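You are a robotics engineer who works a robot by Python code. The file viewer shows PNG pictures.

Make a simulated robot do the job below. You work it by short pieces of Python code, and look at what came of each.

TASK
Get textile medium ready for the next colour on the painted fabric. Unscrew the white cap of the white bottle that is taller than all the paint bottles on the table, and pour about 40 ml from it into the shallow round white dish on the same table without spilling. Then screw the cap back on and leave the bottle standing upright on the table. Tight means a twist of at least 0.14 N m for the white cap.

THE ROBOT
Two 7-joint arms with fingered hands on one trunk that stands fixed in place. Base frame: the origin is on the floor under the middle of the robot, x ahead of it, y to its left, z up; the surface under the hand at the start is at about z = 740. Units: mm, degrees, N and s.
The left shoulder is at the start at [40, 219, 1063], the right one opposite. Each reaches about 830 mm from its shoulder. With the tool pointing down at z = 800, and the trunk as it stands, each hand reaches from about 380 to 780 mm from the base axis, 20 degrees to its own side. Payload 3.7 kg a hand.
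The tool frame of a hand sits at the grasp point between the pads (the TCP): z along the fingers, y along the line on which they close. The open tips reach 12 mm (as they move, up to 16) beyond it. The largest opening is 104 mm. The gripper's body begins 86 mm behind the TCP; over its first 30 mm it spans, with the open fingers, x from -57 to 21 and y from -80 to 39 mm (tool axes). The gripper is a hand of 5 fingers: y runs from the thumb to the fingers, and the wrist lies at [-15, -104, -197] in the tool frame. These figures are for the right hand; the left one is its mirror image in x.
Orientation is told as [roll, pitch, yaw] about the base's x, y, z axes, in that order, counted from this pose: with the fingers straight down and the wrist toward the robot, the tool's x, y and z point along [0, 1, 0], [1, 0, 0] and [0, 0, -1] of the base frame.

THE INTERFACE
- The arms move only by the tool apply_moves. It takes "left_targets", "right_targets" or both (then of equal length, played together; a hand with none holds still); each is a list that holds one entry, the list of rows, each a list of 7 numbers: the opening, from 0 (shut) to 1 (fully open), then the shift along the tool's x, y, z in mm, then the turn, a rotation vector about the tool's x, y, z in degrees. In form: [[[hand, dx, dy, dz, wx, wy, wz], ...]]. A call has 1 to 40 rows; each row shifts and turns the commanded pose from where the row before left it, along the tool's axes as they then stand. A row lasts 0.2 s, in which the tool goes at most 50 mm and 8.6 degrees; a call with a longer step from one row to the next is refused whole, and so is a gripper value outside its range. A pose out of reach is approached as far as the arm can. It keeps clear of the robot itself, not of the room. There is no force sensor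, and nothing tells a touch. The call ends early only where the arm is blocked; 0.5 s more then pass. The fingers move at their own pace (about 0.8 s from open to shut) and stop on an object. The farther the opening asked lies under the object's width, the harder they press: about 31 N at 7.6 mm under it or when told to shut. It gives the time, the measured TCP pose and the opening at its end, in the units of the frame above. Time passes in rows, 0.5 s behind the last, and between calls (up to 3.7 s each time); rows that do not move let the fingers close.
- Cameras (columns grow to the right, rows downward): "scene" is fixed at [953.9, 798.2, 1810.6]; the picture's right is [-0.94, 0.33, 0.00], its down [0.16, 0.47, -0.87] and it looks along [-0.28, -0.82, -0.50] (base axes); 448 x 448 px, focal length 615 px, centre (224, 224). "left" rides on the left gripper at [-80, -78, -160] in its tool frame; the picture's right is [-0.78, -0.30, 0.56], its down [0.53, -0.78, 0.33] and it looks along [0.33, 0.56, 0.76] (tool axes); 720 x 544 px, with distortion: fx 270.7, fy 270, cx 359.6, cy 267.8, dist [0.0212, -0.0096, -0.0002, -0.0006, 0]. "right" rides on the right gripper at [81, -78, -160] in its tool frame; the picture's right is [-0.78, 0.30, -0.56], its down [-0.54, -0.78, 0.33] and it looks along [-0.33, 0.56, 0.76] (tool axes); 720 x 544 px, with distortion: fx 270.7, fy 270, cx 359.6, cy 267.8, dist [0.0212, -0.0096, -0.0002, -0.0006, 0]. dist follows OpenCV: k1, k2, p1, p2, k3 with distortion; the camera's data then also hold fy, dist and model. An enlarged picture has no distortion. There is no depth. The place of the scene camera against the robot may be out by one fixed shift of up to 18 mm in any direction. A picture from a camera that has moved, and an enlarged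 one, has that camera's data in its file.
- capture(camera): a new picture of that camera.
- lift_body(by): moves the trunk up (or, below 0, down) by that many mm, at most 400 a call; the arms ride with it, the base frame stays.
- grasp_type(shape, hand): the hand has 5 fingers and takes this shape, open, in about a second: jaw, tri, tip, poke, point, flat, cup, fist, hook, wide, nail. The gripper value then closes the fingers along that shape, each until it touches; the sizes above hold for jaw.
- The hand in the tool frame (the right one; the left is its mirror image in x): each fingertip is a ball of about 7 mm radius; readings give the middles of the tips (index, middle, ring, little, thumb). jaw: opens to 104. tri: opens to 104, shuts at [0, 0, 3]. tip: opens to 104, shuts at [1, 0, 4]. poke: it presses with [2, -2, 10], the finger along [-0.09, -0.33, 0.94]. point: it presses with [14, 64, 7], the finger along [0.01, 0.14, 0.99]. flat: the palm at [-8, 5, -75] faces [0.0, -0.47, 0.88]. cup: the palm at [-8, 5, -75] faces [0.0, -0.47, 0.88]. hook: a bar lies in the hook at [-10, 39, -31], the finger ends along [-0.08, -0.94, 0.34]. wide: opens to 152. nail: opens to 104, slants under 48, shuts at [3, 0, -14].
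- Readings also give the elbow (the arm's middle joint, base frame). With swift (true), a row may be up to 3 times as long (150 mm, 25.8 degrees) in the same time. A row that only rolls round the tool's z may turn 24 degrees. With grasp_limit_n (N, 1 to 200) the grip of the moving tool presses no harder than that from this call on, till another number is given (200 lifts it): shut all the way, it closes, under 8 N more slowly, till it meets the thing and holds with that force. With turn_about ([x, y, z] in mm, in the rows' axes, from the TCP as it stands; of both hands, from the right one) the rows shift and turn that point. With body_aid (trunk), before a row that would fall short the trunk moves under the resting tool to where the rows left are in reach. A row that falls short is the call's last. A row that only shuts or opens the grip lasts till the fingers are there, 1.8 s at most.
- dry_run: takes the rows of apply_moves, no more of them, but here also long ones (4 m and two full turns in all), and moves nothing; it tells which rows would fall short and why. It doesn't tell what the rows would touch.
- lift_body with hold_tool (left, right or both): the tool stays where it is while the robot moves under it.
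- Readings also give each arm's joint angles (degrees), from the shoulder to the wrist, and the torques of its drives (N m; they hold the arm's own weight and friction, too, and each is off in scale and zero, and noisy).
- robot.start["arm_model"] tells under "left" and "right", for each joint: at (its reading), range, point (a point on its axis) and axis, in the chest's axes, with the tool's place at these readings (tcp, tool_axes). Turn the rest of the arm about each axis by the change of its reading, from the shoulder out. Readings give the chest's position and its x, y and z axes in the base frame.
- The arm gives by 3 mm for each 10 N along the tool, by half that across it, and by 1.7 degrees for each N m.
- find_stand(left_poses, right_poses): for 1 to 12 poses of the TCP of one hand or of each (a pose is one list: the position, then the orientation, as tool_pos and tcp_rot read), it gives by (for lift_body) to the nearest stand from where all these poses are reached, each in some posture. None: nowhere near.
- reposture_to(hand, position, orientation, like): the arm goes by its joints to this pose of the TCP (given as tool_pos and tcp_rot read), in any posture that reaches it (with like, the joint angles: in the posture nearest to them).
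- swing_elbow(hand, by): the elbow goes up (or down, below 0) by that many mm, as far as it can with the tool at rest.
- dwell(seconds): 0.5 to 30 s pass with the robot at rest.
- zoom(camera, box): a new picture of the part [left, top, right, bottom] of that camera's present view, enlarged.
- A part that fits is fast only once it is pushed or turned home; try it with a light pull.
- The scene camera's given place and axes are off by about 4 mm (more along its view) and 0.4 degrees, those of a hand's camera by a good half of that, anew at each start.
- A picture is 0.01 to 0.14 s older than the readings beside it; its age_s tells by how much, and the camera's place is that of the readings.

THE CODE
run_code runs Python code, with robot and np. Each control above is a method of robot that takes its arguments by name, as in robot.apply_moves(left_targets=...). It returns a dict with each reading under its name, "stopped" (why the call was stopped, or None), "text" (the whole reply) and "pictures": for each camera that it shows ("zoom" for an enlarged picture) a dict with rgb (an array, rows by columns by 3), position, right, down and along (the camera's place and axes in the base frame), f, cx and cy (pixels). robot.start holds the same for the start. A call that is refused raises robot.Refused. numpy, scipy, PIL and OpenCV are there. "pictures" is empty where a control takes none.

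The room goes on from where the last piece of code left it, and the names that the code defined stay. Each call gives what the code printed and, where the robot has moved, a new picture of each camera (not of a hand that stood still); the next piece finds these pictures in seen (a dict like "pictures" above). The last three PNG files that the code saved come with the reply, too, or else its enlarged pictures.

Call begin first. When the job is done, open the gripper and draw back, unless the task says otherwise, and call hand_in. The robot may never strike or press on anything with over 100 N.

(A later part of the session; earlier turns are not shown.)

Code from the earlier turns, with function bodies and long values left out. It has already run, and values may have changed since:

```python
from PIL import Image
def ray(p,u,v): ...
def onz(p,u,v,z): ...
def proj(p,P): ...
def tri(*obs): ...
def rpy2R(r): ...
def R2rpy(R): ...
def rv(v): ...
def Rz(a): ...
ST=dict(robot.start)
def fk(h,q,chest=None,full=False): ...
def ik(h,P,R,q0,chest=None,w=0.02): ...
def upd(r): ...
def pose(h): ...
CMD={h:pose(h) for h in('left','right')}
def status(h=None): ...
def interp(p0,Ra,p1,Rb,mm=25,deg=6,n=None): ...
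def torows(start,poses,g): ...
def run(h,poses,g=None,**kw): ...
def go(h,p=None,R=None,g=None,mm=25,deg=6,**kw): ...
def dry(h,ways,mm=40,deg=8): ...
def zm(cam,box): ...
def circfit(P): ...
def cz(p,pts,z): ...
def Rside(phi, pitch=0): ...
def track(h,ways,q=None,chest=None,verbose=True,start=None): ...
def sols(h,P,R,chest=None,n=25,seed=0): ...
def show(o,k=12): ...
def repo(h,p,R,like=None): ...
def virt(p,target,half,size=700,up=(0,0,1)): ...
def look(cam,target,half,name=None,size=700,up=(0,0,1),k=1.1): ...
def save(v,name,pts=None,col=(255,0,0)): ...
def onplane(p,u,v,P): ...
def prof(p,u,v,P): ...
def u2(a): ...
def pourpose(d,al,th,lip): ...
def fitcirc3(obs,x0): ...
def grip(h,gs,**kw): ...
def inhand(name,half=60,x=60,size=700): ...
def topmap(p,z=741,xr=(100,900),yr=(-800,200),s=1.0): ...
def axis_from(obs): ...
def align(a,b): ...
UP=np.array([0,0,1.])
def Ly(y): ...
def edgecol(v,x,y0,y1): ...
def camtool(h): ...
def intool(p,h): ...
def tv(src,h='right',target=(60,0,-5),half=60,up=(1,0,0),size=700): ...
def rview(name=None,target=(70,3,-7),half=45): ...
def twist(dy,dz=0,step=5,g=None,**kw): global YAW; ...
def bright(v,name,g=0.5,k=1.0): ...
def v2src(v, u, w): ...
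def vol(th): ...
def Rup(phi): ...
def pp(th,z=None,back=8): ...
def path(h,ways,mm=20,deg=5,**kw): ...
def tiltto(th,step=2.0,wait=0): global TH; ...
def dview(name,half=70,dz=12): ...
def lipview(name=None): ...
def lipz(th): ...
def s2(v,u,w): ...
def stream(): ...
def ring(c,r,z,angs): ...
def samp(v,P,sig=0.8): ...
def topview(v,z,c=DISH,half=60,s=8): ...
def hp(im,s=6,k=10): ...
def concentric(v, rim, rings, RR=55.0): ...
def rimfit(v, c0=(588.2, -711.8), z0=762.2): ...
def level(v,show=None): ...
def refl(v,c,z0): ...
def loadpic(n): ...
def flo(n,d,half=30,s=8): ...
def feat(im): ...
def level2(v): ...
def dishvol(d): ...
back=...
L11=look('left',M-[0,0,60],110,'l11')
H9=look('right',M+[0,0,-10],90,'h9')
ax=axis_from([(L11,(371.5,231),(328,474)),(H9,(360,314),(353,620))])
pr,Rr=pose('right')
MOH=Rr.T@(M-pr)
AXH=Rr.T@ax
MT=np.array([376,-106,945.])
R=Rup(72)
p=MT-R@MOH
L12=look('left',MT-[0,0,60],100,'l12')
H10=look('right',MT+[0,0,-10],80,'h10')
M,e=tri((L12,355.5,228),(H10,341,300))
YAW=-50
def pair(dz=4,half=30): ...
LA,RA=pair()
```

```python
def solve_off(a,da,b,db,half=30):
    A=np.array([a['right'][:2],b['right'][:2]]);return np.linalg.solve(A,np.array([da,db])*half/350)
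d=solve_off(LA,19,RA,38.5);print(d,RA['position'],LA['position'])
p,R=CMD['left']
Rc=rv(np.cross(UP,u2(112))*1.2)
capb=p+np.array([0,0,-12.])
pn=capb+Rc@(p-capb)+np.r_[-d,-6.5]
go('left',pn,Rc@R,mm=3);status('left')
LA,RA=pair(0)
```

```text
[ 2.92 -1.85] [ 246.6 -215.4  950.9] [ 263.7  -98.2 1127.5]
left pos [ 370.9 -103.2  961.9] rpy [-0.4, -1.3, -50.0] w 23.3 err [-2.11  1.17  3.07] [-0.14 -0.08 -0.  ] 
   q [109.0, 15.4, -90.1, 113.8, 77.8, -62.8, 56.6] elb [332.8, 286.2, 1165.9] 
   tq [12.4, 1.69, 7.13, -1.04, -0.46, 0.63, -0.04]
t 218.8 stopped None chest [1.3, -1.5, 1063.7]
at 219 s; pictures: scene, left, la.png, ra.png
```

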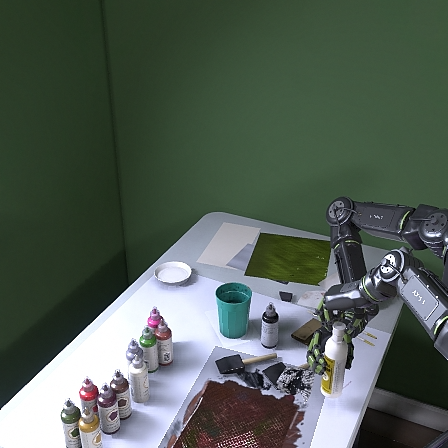

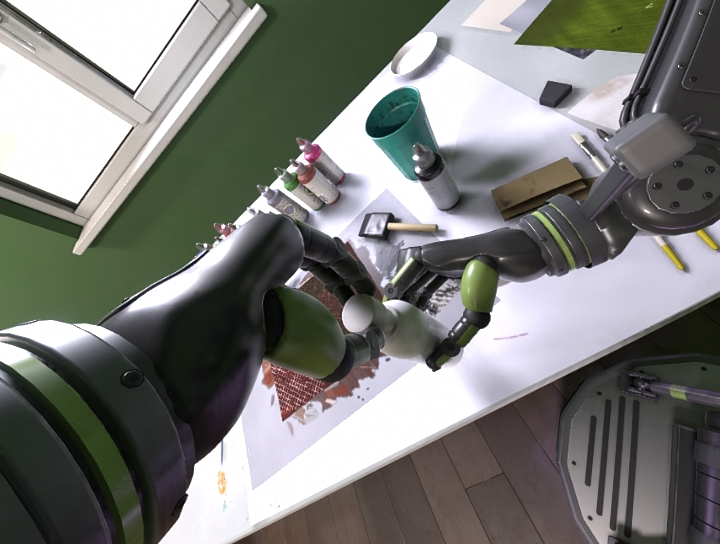

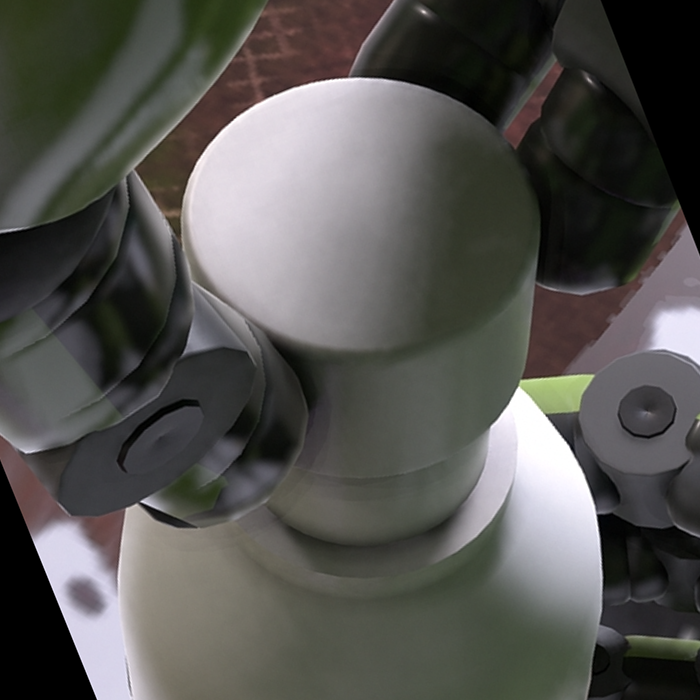

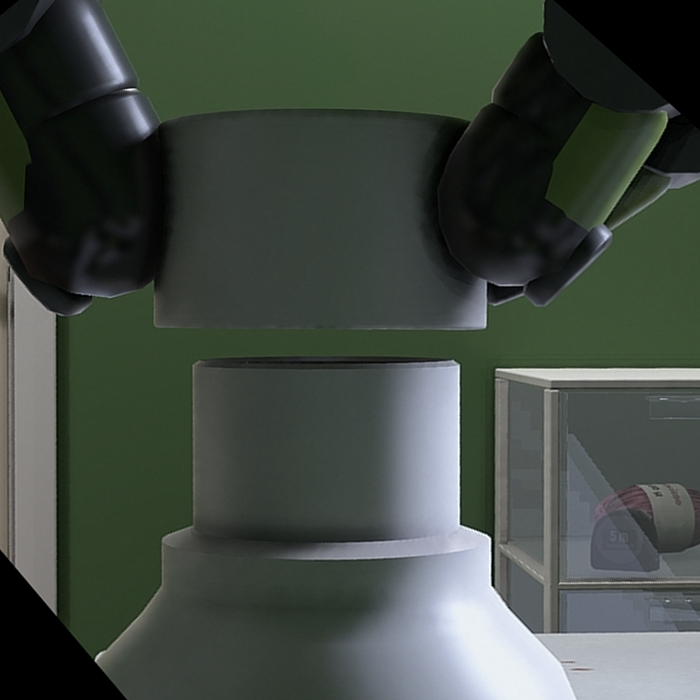

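```python
d=solve_off(LA,-9,RA,-5.5);print(d)
go('left',CMD['left'][0]+np.r_[-d,-1.5],mm=1);LA,RA=pair(0);Image.fromarray(RA['rgb']).save('ra0.png')
go('left',CMD['left'][0]+[0,0,-5],mm=1.5);status()
LA,RA=pair(0)
```

```text
[0.16 0.76]
left pos [ 370.9 -103.7  954.4] rpy [-0.4, -1.2, -49.8] w 23.3 err [-1.94  1.43  2.07] [-0.06 -0.02  0.2 ] 
   q [108.3, 15.2, -90.7, 114.0, 76.7, -62.5, 57.1] elb [333.1, 283.1, 1157.7] 
   tq [12.53, 1.86, 6.99, -0.57, -0.44, 0.6, -0.05]
right pos [377.8 -99.7 862.3] rpy [83.2, -6.6, -17.5] w 33.4 err [ 2.28 -1.13  0.83] [-0.04 -0.2   0.12] 
   q [48.5, 70.0, -98.6, 134.8, 112.4, 43.5, 20.3] elb [130.7, -511.8, 977.3] 
   tq [7.75, 4.74, 4.74, 4.8, -0.94, 0.72, 0.0]
t 220.5 stopped None chest [1.3, -1.6, 1063.7]
at 221 s; pictures: scene, left, ra0.png, la.png, ra.png
```

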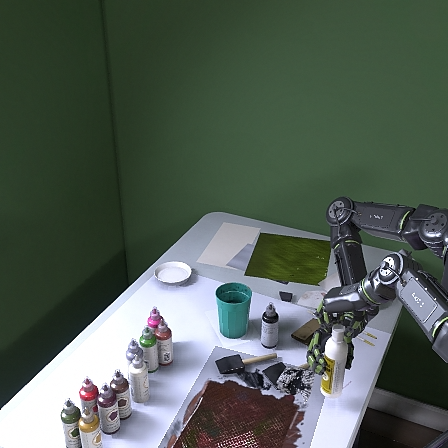

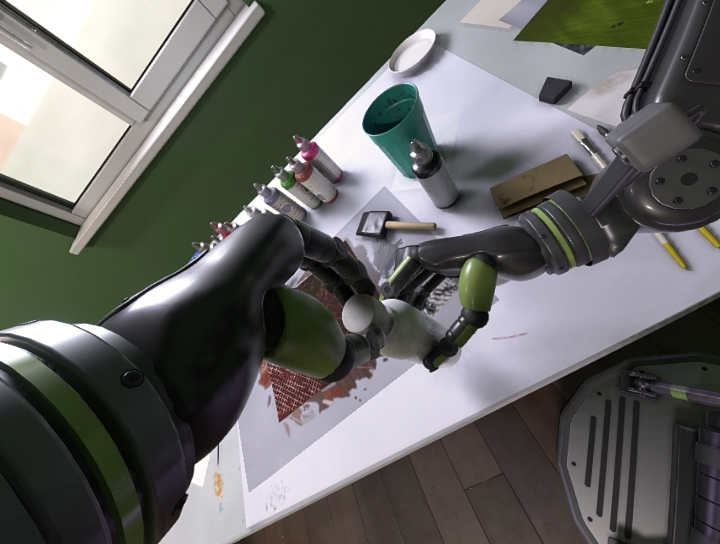

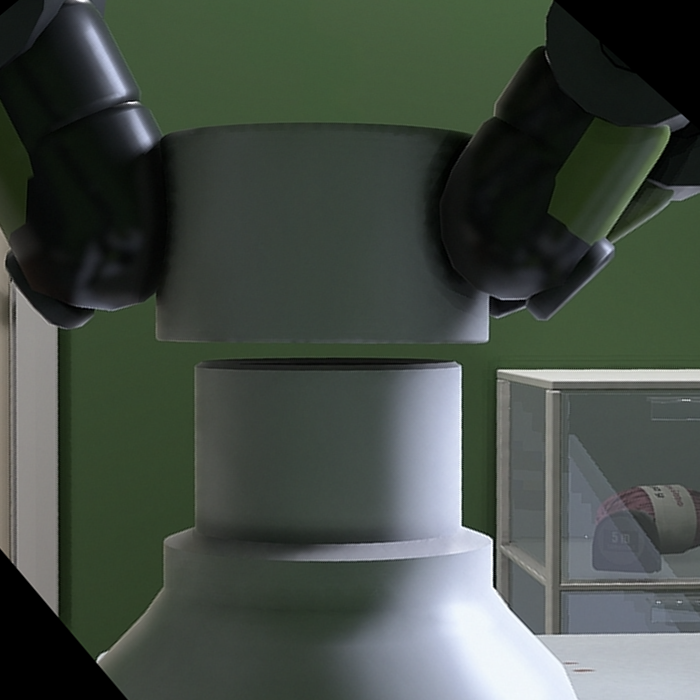

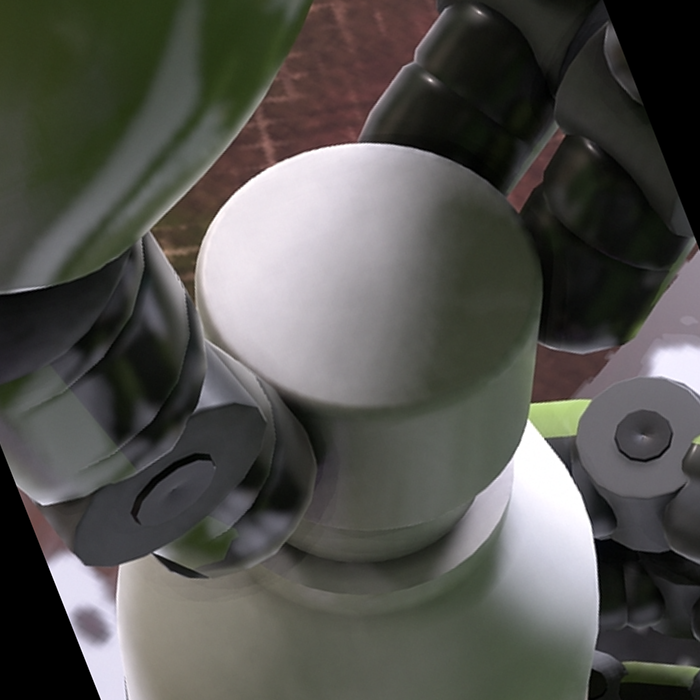

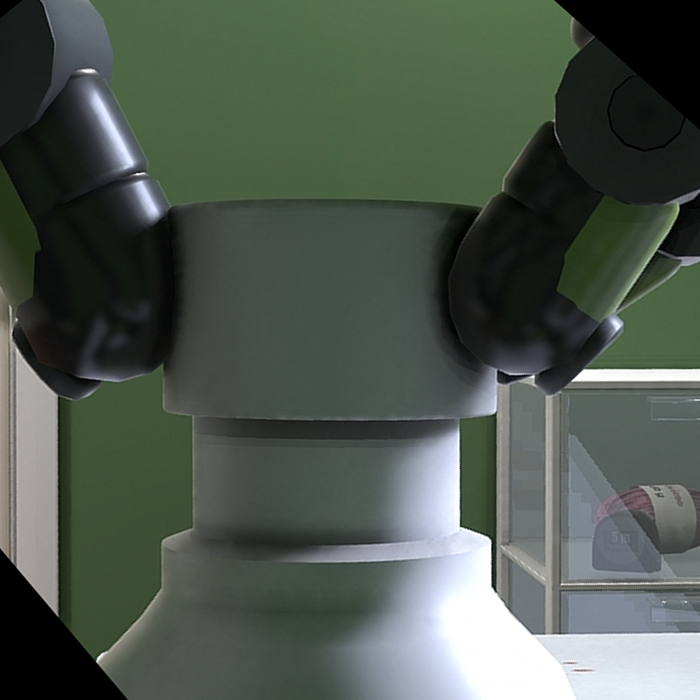

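```python
CAPT=np.array([0.4,1.4,3.0])
def twist(dy,dz=0,step=5,g=None,dxy=(0,0),**kw):
    global YAW
    p,R=CMD['left'];n=int(np.ceil(abs(dy)/step));c=p+R@CAPT;ps=[]
    for i in range(1,n+1):
        Ri=Rz(dy*i/n)@R;ps.append((c+np.r_[dxy,dz]*i/n-Ri@CAPT,Ri))
    r=run('left',ps,g,**kw);YAW+=dy
    print('yaw',YAW,'meas',ST['left_tcp_rot'],ST['left_tool_pos'],'w',ST['left_grip_width'],'tq',ST['left_joint torques'][4:],'| R',ST['right_tool_pos'],ST['right_tcp_rot'],ST['right_grip_width'],ST['right_joint torques'][3:]);return r
def neck(name,half=35): return rview(name,tuple(MOH-AXH*12),half)
go('left',CMD['left'][0]+[0,0,-3],mm=1.5);neck('n0')
twist(50,0,step=5);neck('n1')
go('left',CMD['left'][0]+[0,0,-5],mm=1.2);status();neck('n2')
```

```text
yaw 0 meas [-0.5, -1.1, 0.3] [369.1, -106.0, 951.8] w 22.8 tq [-0.39, -0.28, -0.02] | R [376.5, -99.3, 862.3] [83.2, -6.6, -17.5] 33.0 [4.7, -0.92, 0.88, 0.03]
left pos [ 371.7 -105.2  946.5] rpy [-0.5, -1.1, 0.2] w 22.8 err [-0.91  1.18  2.17] [-0.13  0.04  0.19] 
   q [115.2, -1.0, -94.4, 109.2, 76.3, -90.2, 111.1] elb [325.2, 194.6, 1199.9] 
   tq [11.19, 2.72, 6.17, -0.85, -0.41, -0.21, -0.03]
right pos [376.5 -99.  862.2] rpy [83.2, -6.6, -17.5] w 32.9 err [ 0.98 -0.43  0.73] [-0.04 -0.2   0.12] 
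   q [48.4, 69.9, -98.7, 134.7, 112.4, 43.5, 20.2] elb [132.9, -508.2, 980.4] 
   tq [7.86, 4.97, 4.68, 4.38, -0.83, 0.94, -0.01]
t 224.8 stopped None chest [0.5, -2.9, 1062.9]
at 225 s; pictures: scene, left, n0.png, n1.png, n2.png
```

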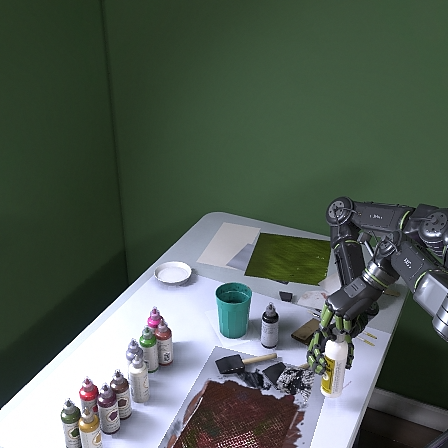

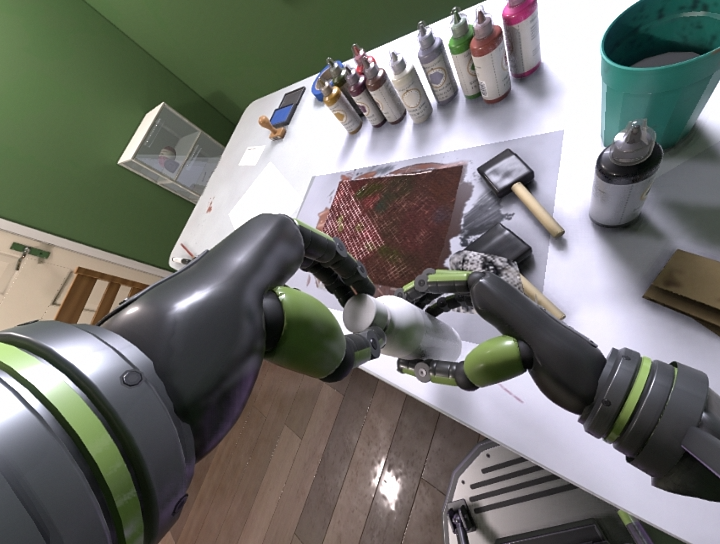

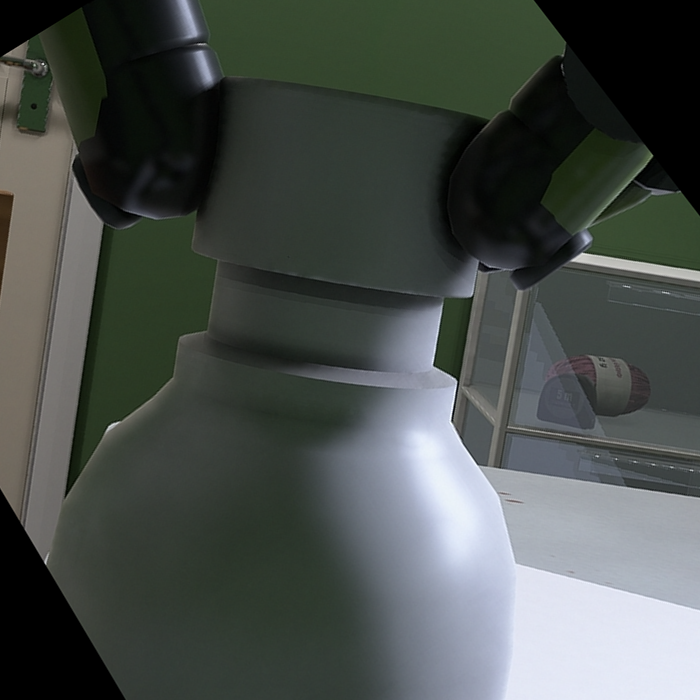

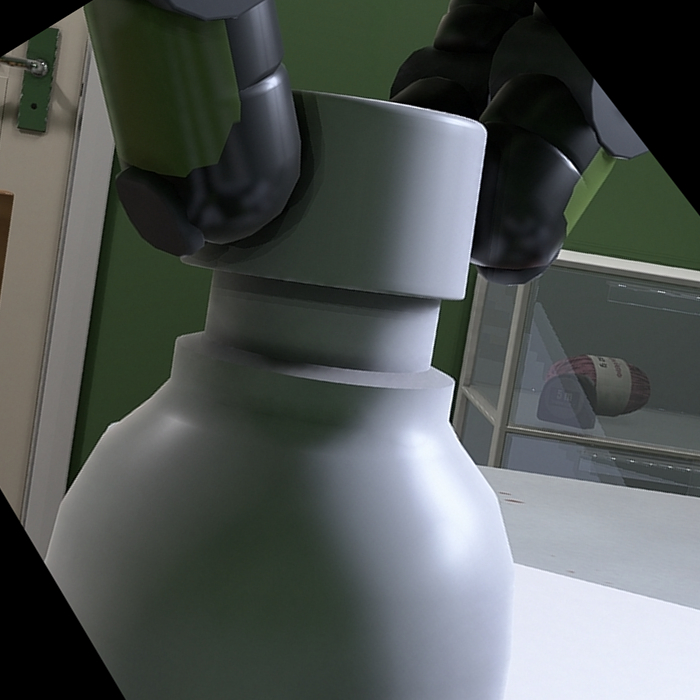

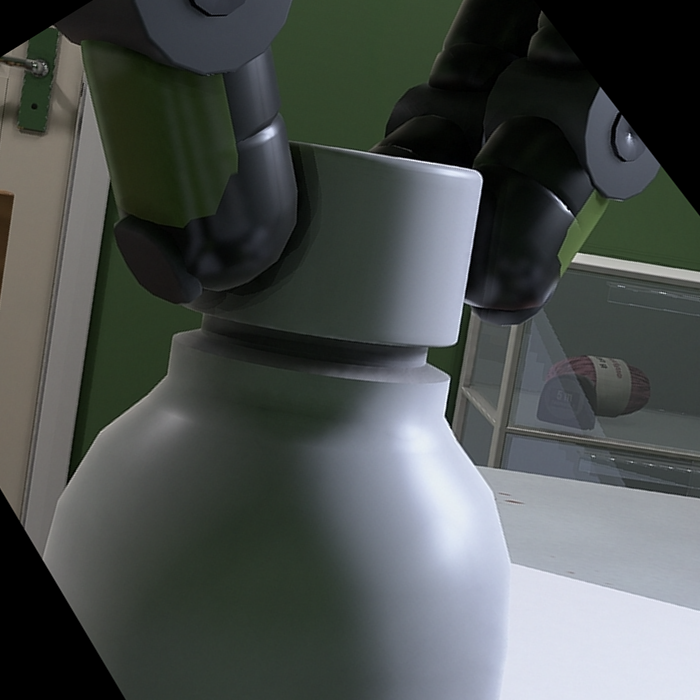

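```python
go('left',CMD['left'][0]+[0,0,-1.2],mm=0.6);neck('n0')
twist(-75,-0.8,step=5);neck('n1')
twist(-75,-0.8,step=5);neck('n2');print(ST['left_fingertips'],ST['right_fingertips'])
```

```text
yaw -75 meas [-0.2, -1.3, -74.8] [371.8, -105.5, 945.6] w 22.9 tq [0.06, 0.55, -0.13] | R [376.9, -98.9, 861.9] [83.3, -6.4, -17.4] 33.0 [5.68, -1.24, 1.0, 0.13]
yaw -150 meas [0.0, -1.4, -149.8] [373.2, -106.4, 943.3] w 22.9 tq [0.77, -0.12, -0.07] | R [376.6, -99.1, 862.2] [83.3, -6.4, -17.4] 32.5 [5.27, -1.11, 1.27, 0.16]
[[-7.7, 19.5, 3.6], [9.5, 19.0, 3.7], [25.2, -3.7, -64.8], [36.9, -5.3, -71.0], [0.2, -16.3, 3.6]] [[7.2, 25.6, 3.8], [-12.4, 25.3, 3.9], [-28.9, 25.8, 0.0], [-43.5, 22.4, -13.1], [2.1, -25.9, 3.1]]
at 232 s; pictures: scene, left, n0.png, n1.png, n2.png
```

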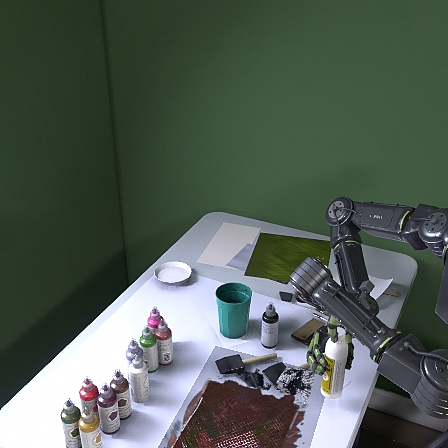

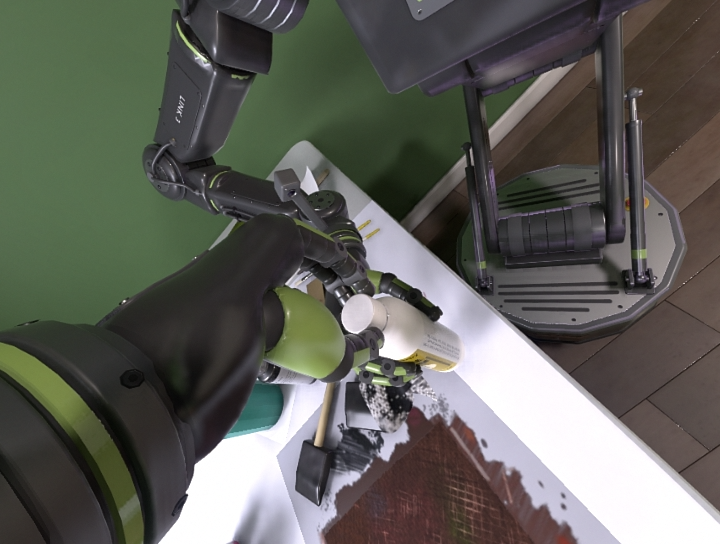

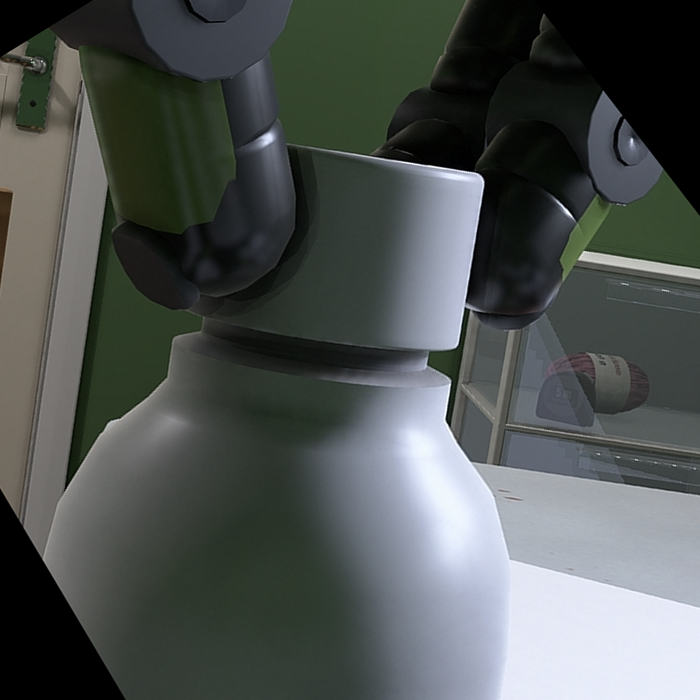

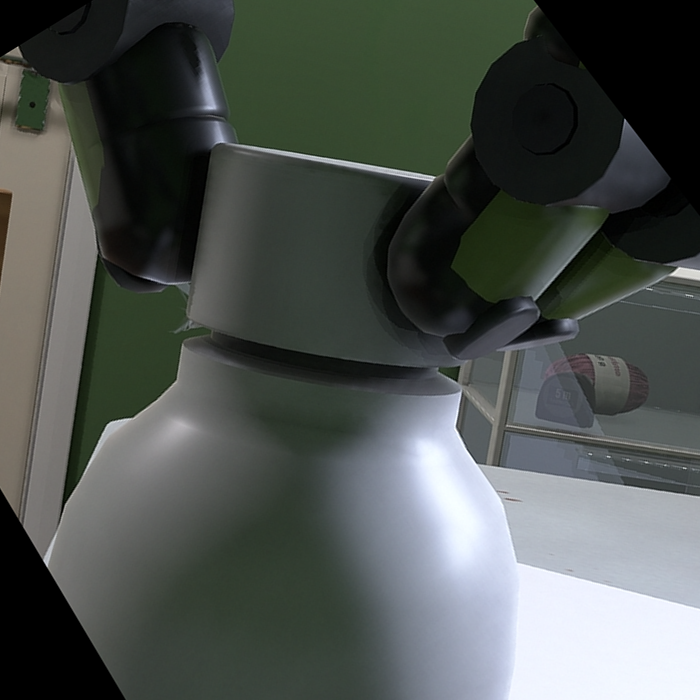

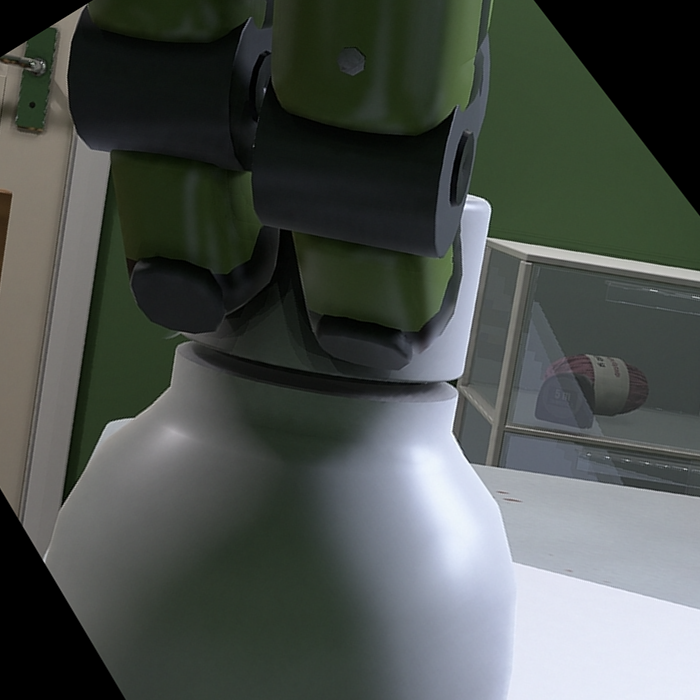

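```python
grip('left',[0.25,0.35,0.45,0.45]);neck('n0')
go('left',CMD['left'][0]+[0,0,0.5])
twist(150,0,step=8);neck('n1')
LA=look('left',M-[0,0,5],35,'la')
```

```text
left w 46.6 [[-8.4, 29.3, 4.7], [9.2, 29.9, 4.0], [25.3, -6.9, -56.2], [36.5, -7.1, -62.5], [2.0, -30.8, 2.9]] None
yaw 0 meas [-0.5, -0.9, -0.1] [370.3, -107.3, 942.4] w 46.6 tq [-0.68, -0.13, -0.05] | R [376.5, -99.6, 860.8] [83.3, -6.5, -17.5] 32.1 [4.9, -0.87, 0.66, -0.06]
at 239 s; pictures: scene, left, n0.png, n1.png, la.png
```

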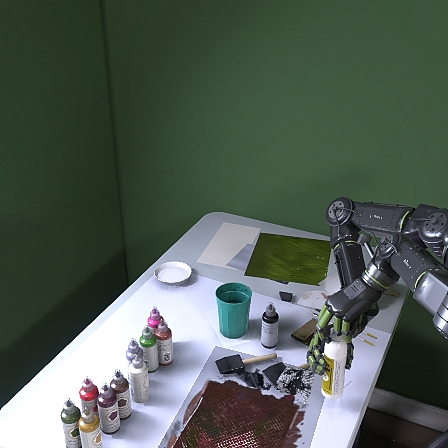

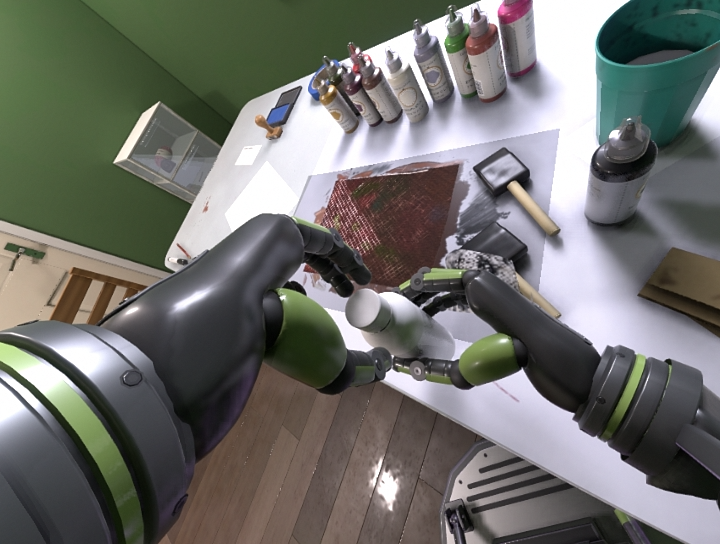

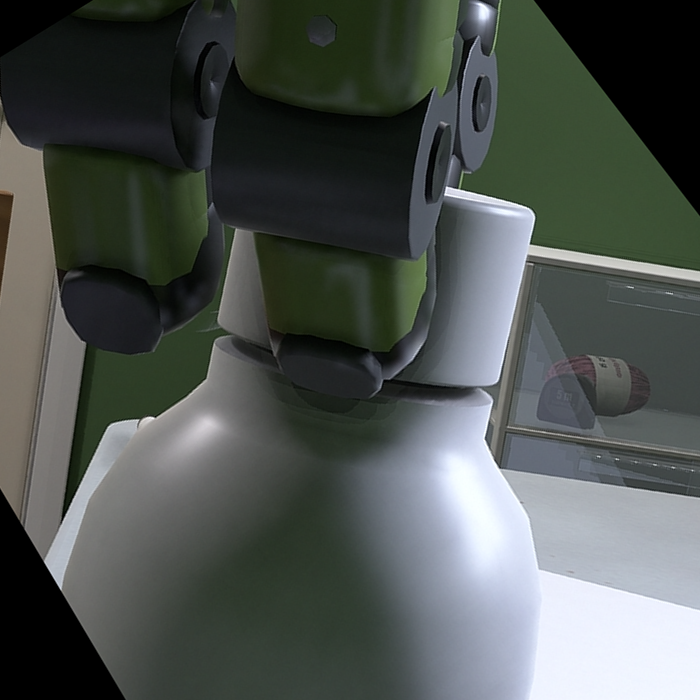

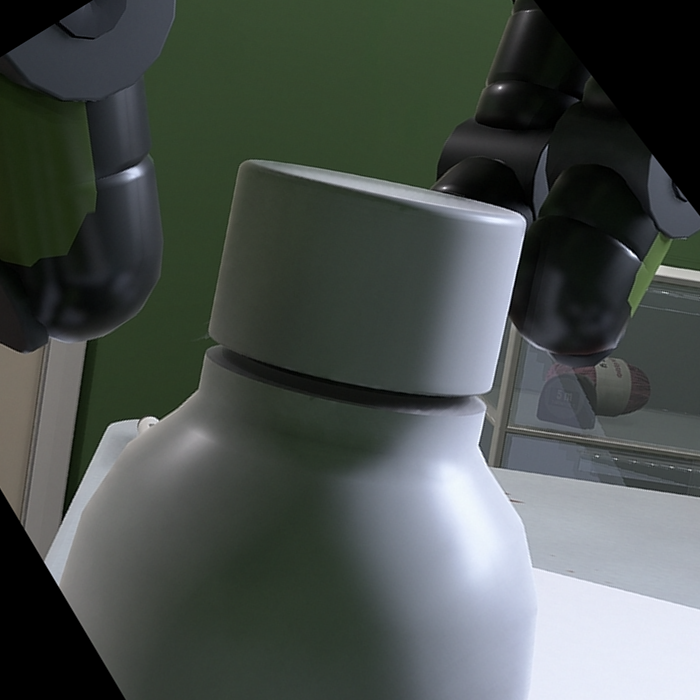

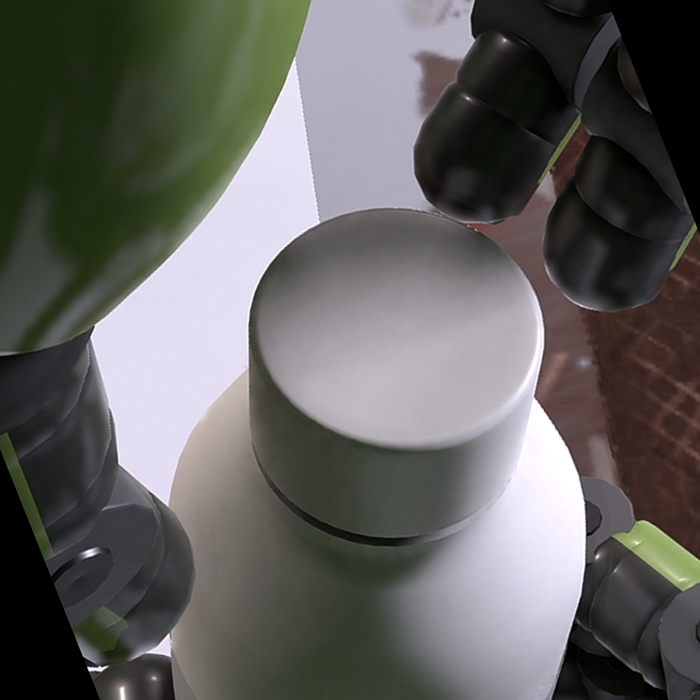

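```python
path('left',[(CMD['left'][0]+[0,0,30],Ly(0)),([385,-60,1000],Ly(-90))],mm=15,deg=7);YAW=-90
L13=look('left',M-[0,0,70],110,'l13');H11=look('right',M+[0,0,-25],80,'h11')
S9=look('scene',M+[10,0,-110],130,'s9')
```

```text
at 242 s; pictures: scene, left, l13.png, h11.png, s9.png
```

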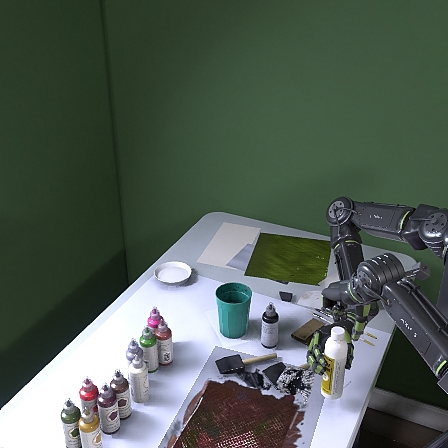

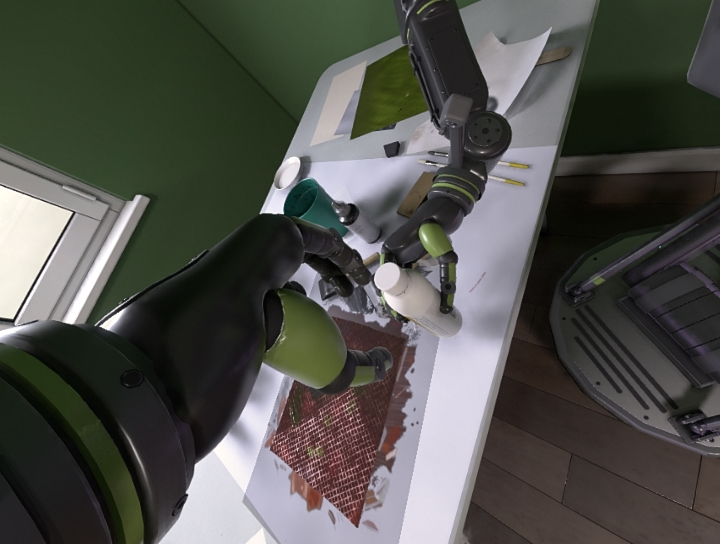

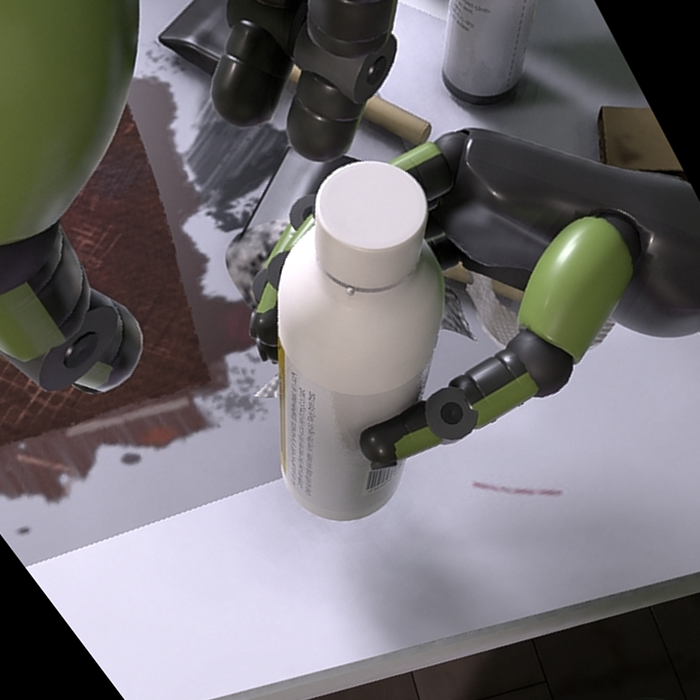

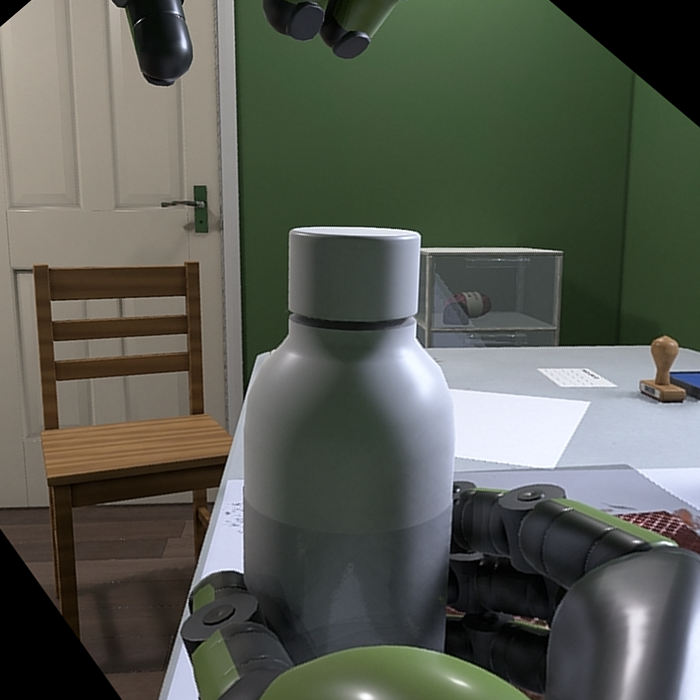

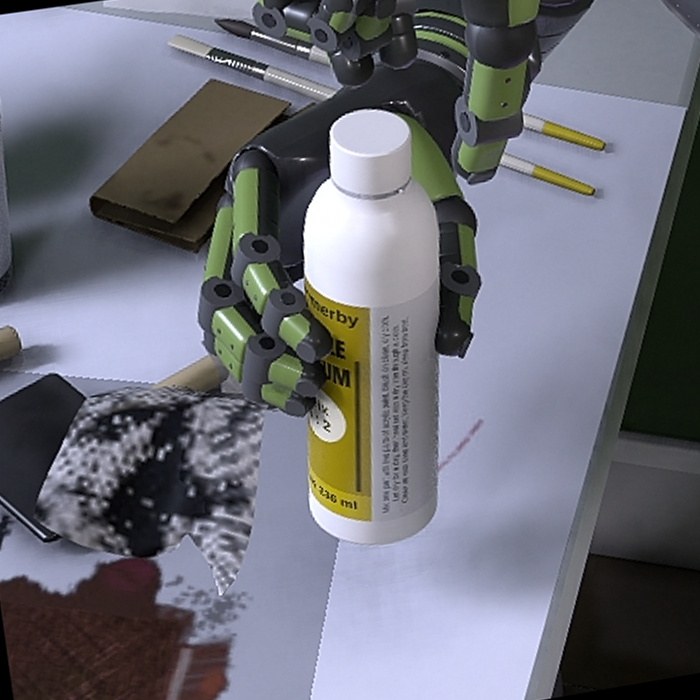

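```python
ax=axis_from([(L13,(371.5,205),(343,476)),(H11,(355,232),(347,580))]);CT,e=tri((L13,371.5,205),(H11,355,232))
print(CT,e,ax,np.degrees(np.arccos(ax[2])))
pr,Rr=pose('right');CTH=Rr.T@(CT-pr);AXH=Rr.T@ax;print(CTH,AXH);MOH=CTH-3*AXH
R=Rup(72);p=np.array([374.5,-105,947.5])-R@CTH
go('right',p,R,mm=5,deg=1.5)
pr,Rr=pose('right');CT=pr+Rr@CTH;print(CT)
path('left',[(CT+[0,0,35],Ly(-60)),(CT+[0,0,25],Ly(0)),(CT+[1,-0.5,-5.5],Ly(0))],mm=8,deg=7);YAW=0;status()
LA=look('left',CT-[0,0,8],40,'la');RA=look('right',CT-[0,0,12],45,'ra')
```

```text
[ 371.28 -112.01  949.74] [1.3, 1.3] [-0.02 -0.05  1.  ] 3.0800270437678448
[ 86.14   8.93 -23.52] [ 0.98  0.11 -0.17]
[ 375.21 -104.65  947.42]
left pos [ 373.2 -105.3  942.8] rpy [-0.1, 0.3, 0.1] w 46.6 err [-3.01 -0.15  0.88] [-0.1  0.3  0.1] 
   q [116.3, -1.0, -96.1, 108.2, 78.0, -87.6, 110.1] elb [323.4, 193.6, 1205.7] 
   tq [11.56, 3.43, 6.08, -0.75, -0.66, -0.08, 0.0]
right pos [378.2 -98.3 858.2] rpy [80.2, -6.2, -17.6] w 31.9 err [ 0.5  -1.27  0.03] [-0.04 -0.03 -0.13] 
   q [49.8, 69.8, -98.8, 135.8, 118.5, 42.9, 14.2] elb [136.4, -508.4, 979.3] 
   tq [7.67, 4.49, 4.52, 4.69, -0.98, 0.65, 0.03]
t 247.6 stopped None chest [1.6, -1.9, 1063.1]
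at 248 s; pictures: scene, right, left, la.png, ra.png
```

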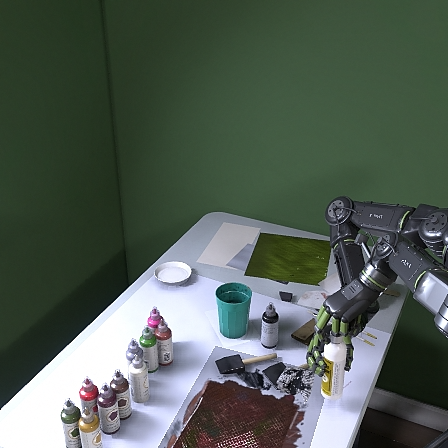

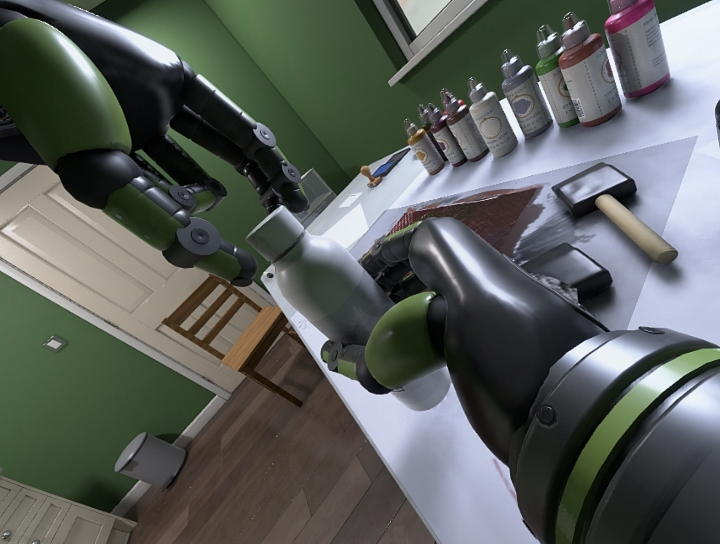

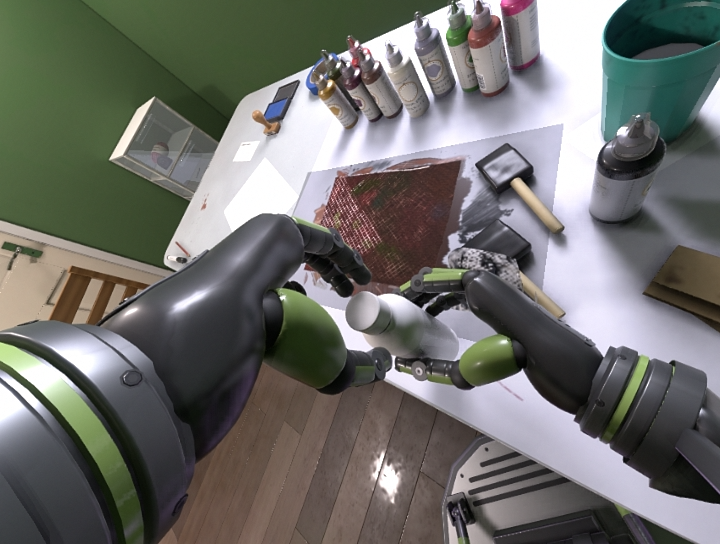

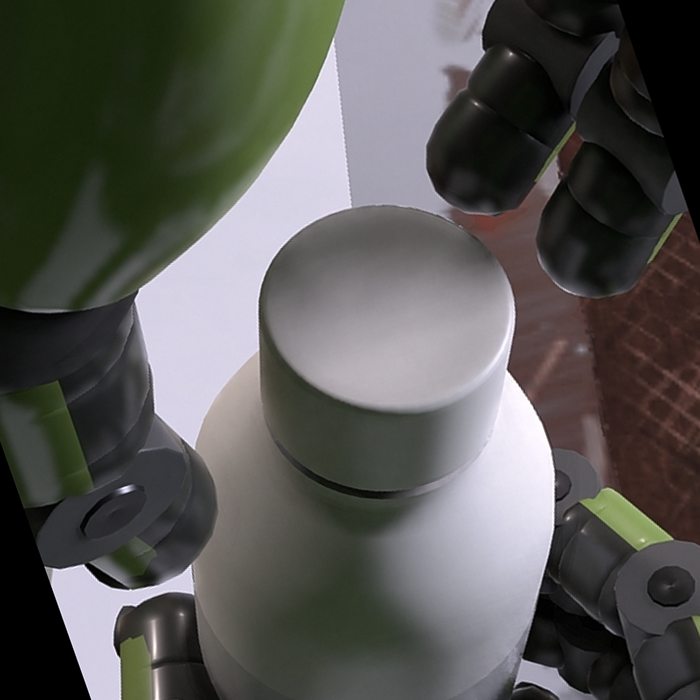

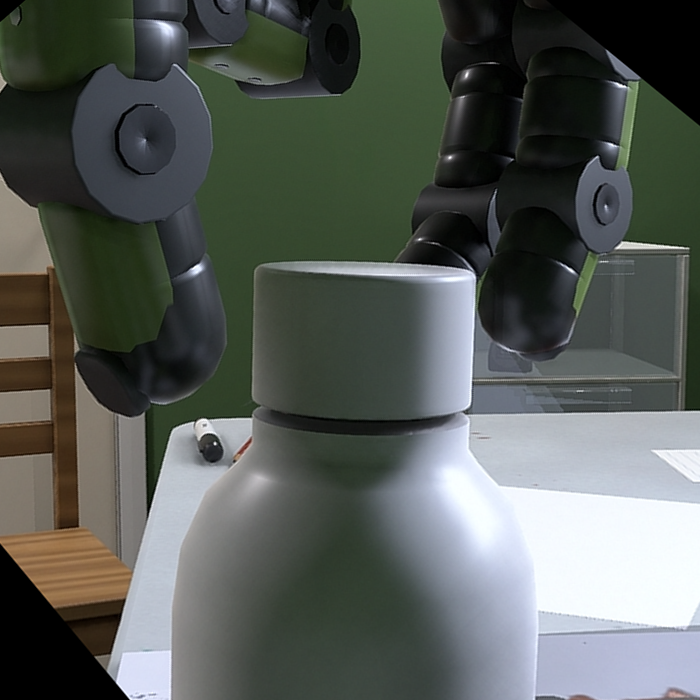

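```python
pl,Rl=pose('left');c=onz(LA,387,308,947.3);print(c,Rl.T@(c-pl))
d=(c-(pl+Rl@CAPT));d[2]=0;print(d)
go('left',CMD['left'][0]+d*0.7+[0,0,-0.5])
grip('left',[0.35,0.28,0.2,0.1,0.05],grasp_limit_n=18);neck('n0')
twist(-45,-0.45,step=5);twist(-45,-0.45,step=5);neck('n1');print(ST['right_fingertips'])
```

```text
[ 378.31 -107.33  947.3 ] [-2.04  5.09 -4.52]
[ 3.73 -2.42  0.  ]
left w 24.3 [[-9.7, 17.9, 2.7], [8.8, 18.8, 2.9], [24.9, -5.6, -64.4], [36.0, -6.9, -68.6], [-0.9, -18.3, 2.2]] None
yaw -45 meas [0.0, 0.1, -44.6] [378.3, -106.2, 942.6] w 24.1 tq [-0.87, 0.69, -0.09] | R [378.3, -98.4, 858.2] [80.1, -6.3, -17.6] 32.1 [4.35, -0.89, 0.22, -0.21]
yaw -90 meas [0.2, -0.1, -90.0] [378.6, -105.6, 942.5] w 24.1 tq [-0.02, 1.05, -0.11] | R [378.5, -98.3, 858.0] [80.1, -6.2, -17.6] 32.5 [4.47, -1.09, 0.26, -0.15]
[[6.9, 25.6, 4.1], [-11.9, 24.6, 2.8], [-27.0, 25.0, -0.6], [-41.5, 21.4, -12.0], [4.1, -24.5, 2.9]]
at 254 s; pictures: scene, left, n0.png, n1.png
```

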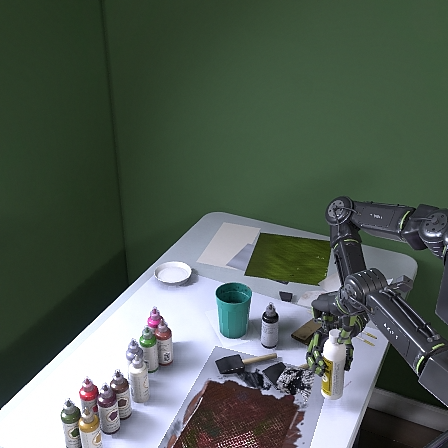

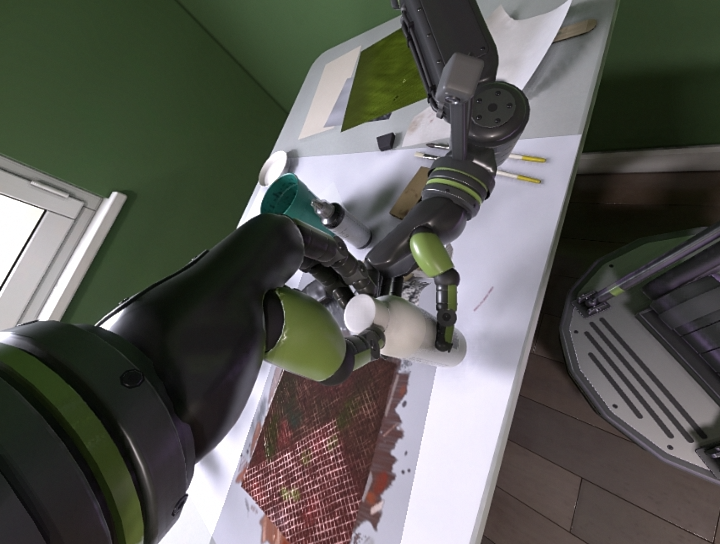

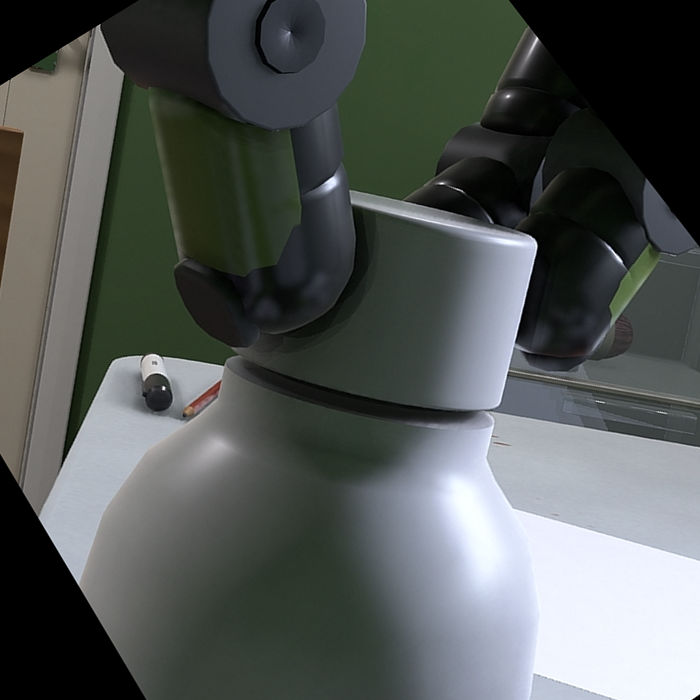

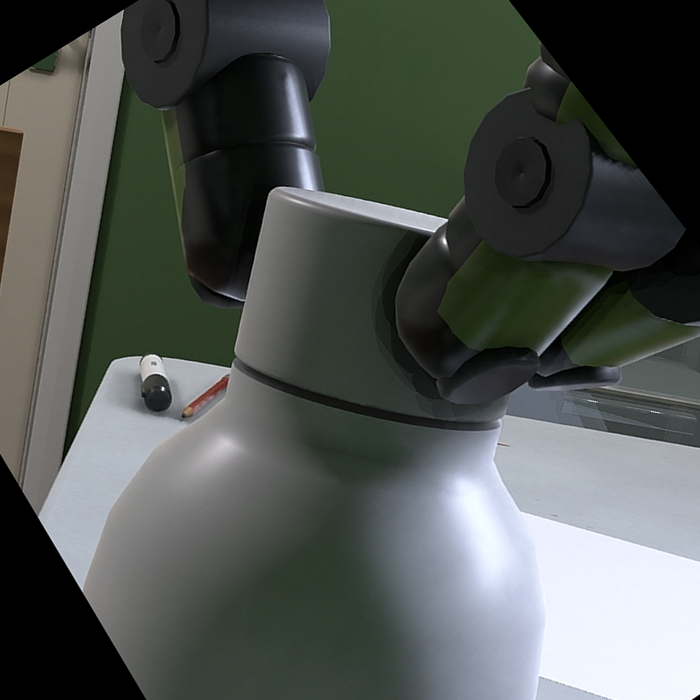

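```python
def tq(h,n=4):
    T=[]
    for i in range(n): upd(robot.dwell(seconds=0.5));T.append(ST['left_joint torques'][3:]+ST['right_joint torques'][3:])
    return np.mean(T,0)
print(tq('left',3))
T0=look('scene',CT-[0,0,70]+[10,8,0],110,'t0')
for i in range(4):
    twist(-10,-0.1,step=3.4);print('   ',ST['left_fingertips'][:2],ST['left_fingertips'][4])
print(tq('left',3))
neck('n1');T1=look('left',CT-[0,0,70],100,'t1')
```

```text
[-0.46 -0.09  1.17 -0.06  4.67 -1.04  0.24 -0.11]
yaw -100 meas [0.0, -0.1, -100.0] [378.6, -105.2, 942.9] w 23.4 tq [0.06, 1.11, -0.17] | R [378.5, -98.4, 858.2] [80.1, -6.2, -17.7] 32.5 [4.53, -0.82, 0.18, -0.2]
    [[-7.4, 18.8, 3.5], [10.0, 18.1, 3.0]] [-1.6, -16.7, 1.8]
yaw -110 meas [0.1, -0.1, -110.0] [378.6, -105.6, 942.9] w 23.8 tq [0.23, 0.99, -0.19] | R [378.5, -98.4, 858.1] [80.1, -6.3, -17.8] 32.2 [4.45, -0.82, 0.2, -0.16]
    [[-8.7, 18.6, 2.5], [8.1, 17.8, 3.0]] [-1.6, -16.7, 1.8]
yaw -120 meas [-0.1, -0.1, -119.5] [378.6, -106.6, 942.4] w 23.9 tq [0.61, 0.74, -0.14] | R [378.5, -98.2, 858.1] [80.1, -6.3, -17.8] 32.2 [4.42, -0.85, 0.2, -0.1]
    [[-8.7, 18.6, 2.5], [8.1, 17.8, 3.0]] [-1.6, -16.4, 2.1]
yaw -130 meas [0.1, -0.2, -129.5] [379.7, -106.8, 941.8] w 22.7 tq [0.78, 0.41, -0.3] | R [378.7, -98.5, 858.1] [80.1, -6.3, -17.9] 32.0 [4.45, -0.8, 0.22, -0.12]
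    [[-7.2, 19.9, 4.3], [8.1, 17.8, 3.0]] [-2.1, -16.1, 1.8]
[ 0.89  0.68  0.53 -0.25  4.41 -0.89  0.15 -0.13]
at 262 s; pictures: scene, left, t0.png, n1.png, t1.png
```

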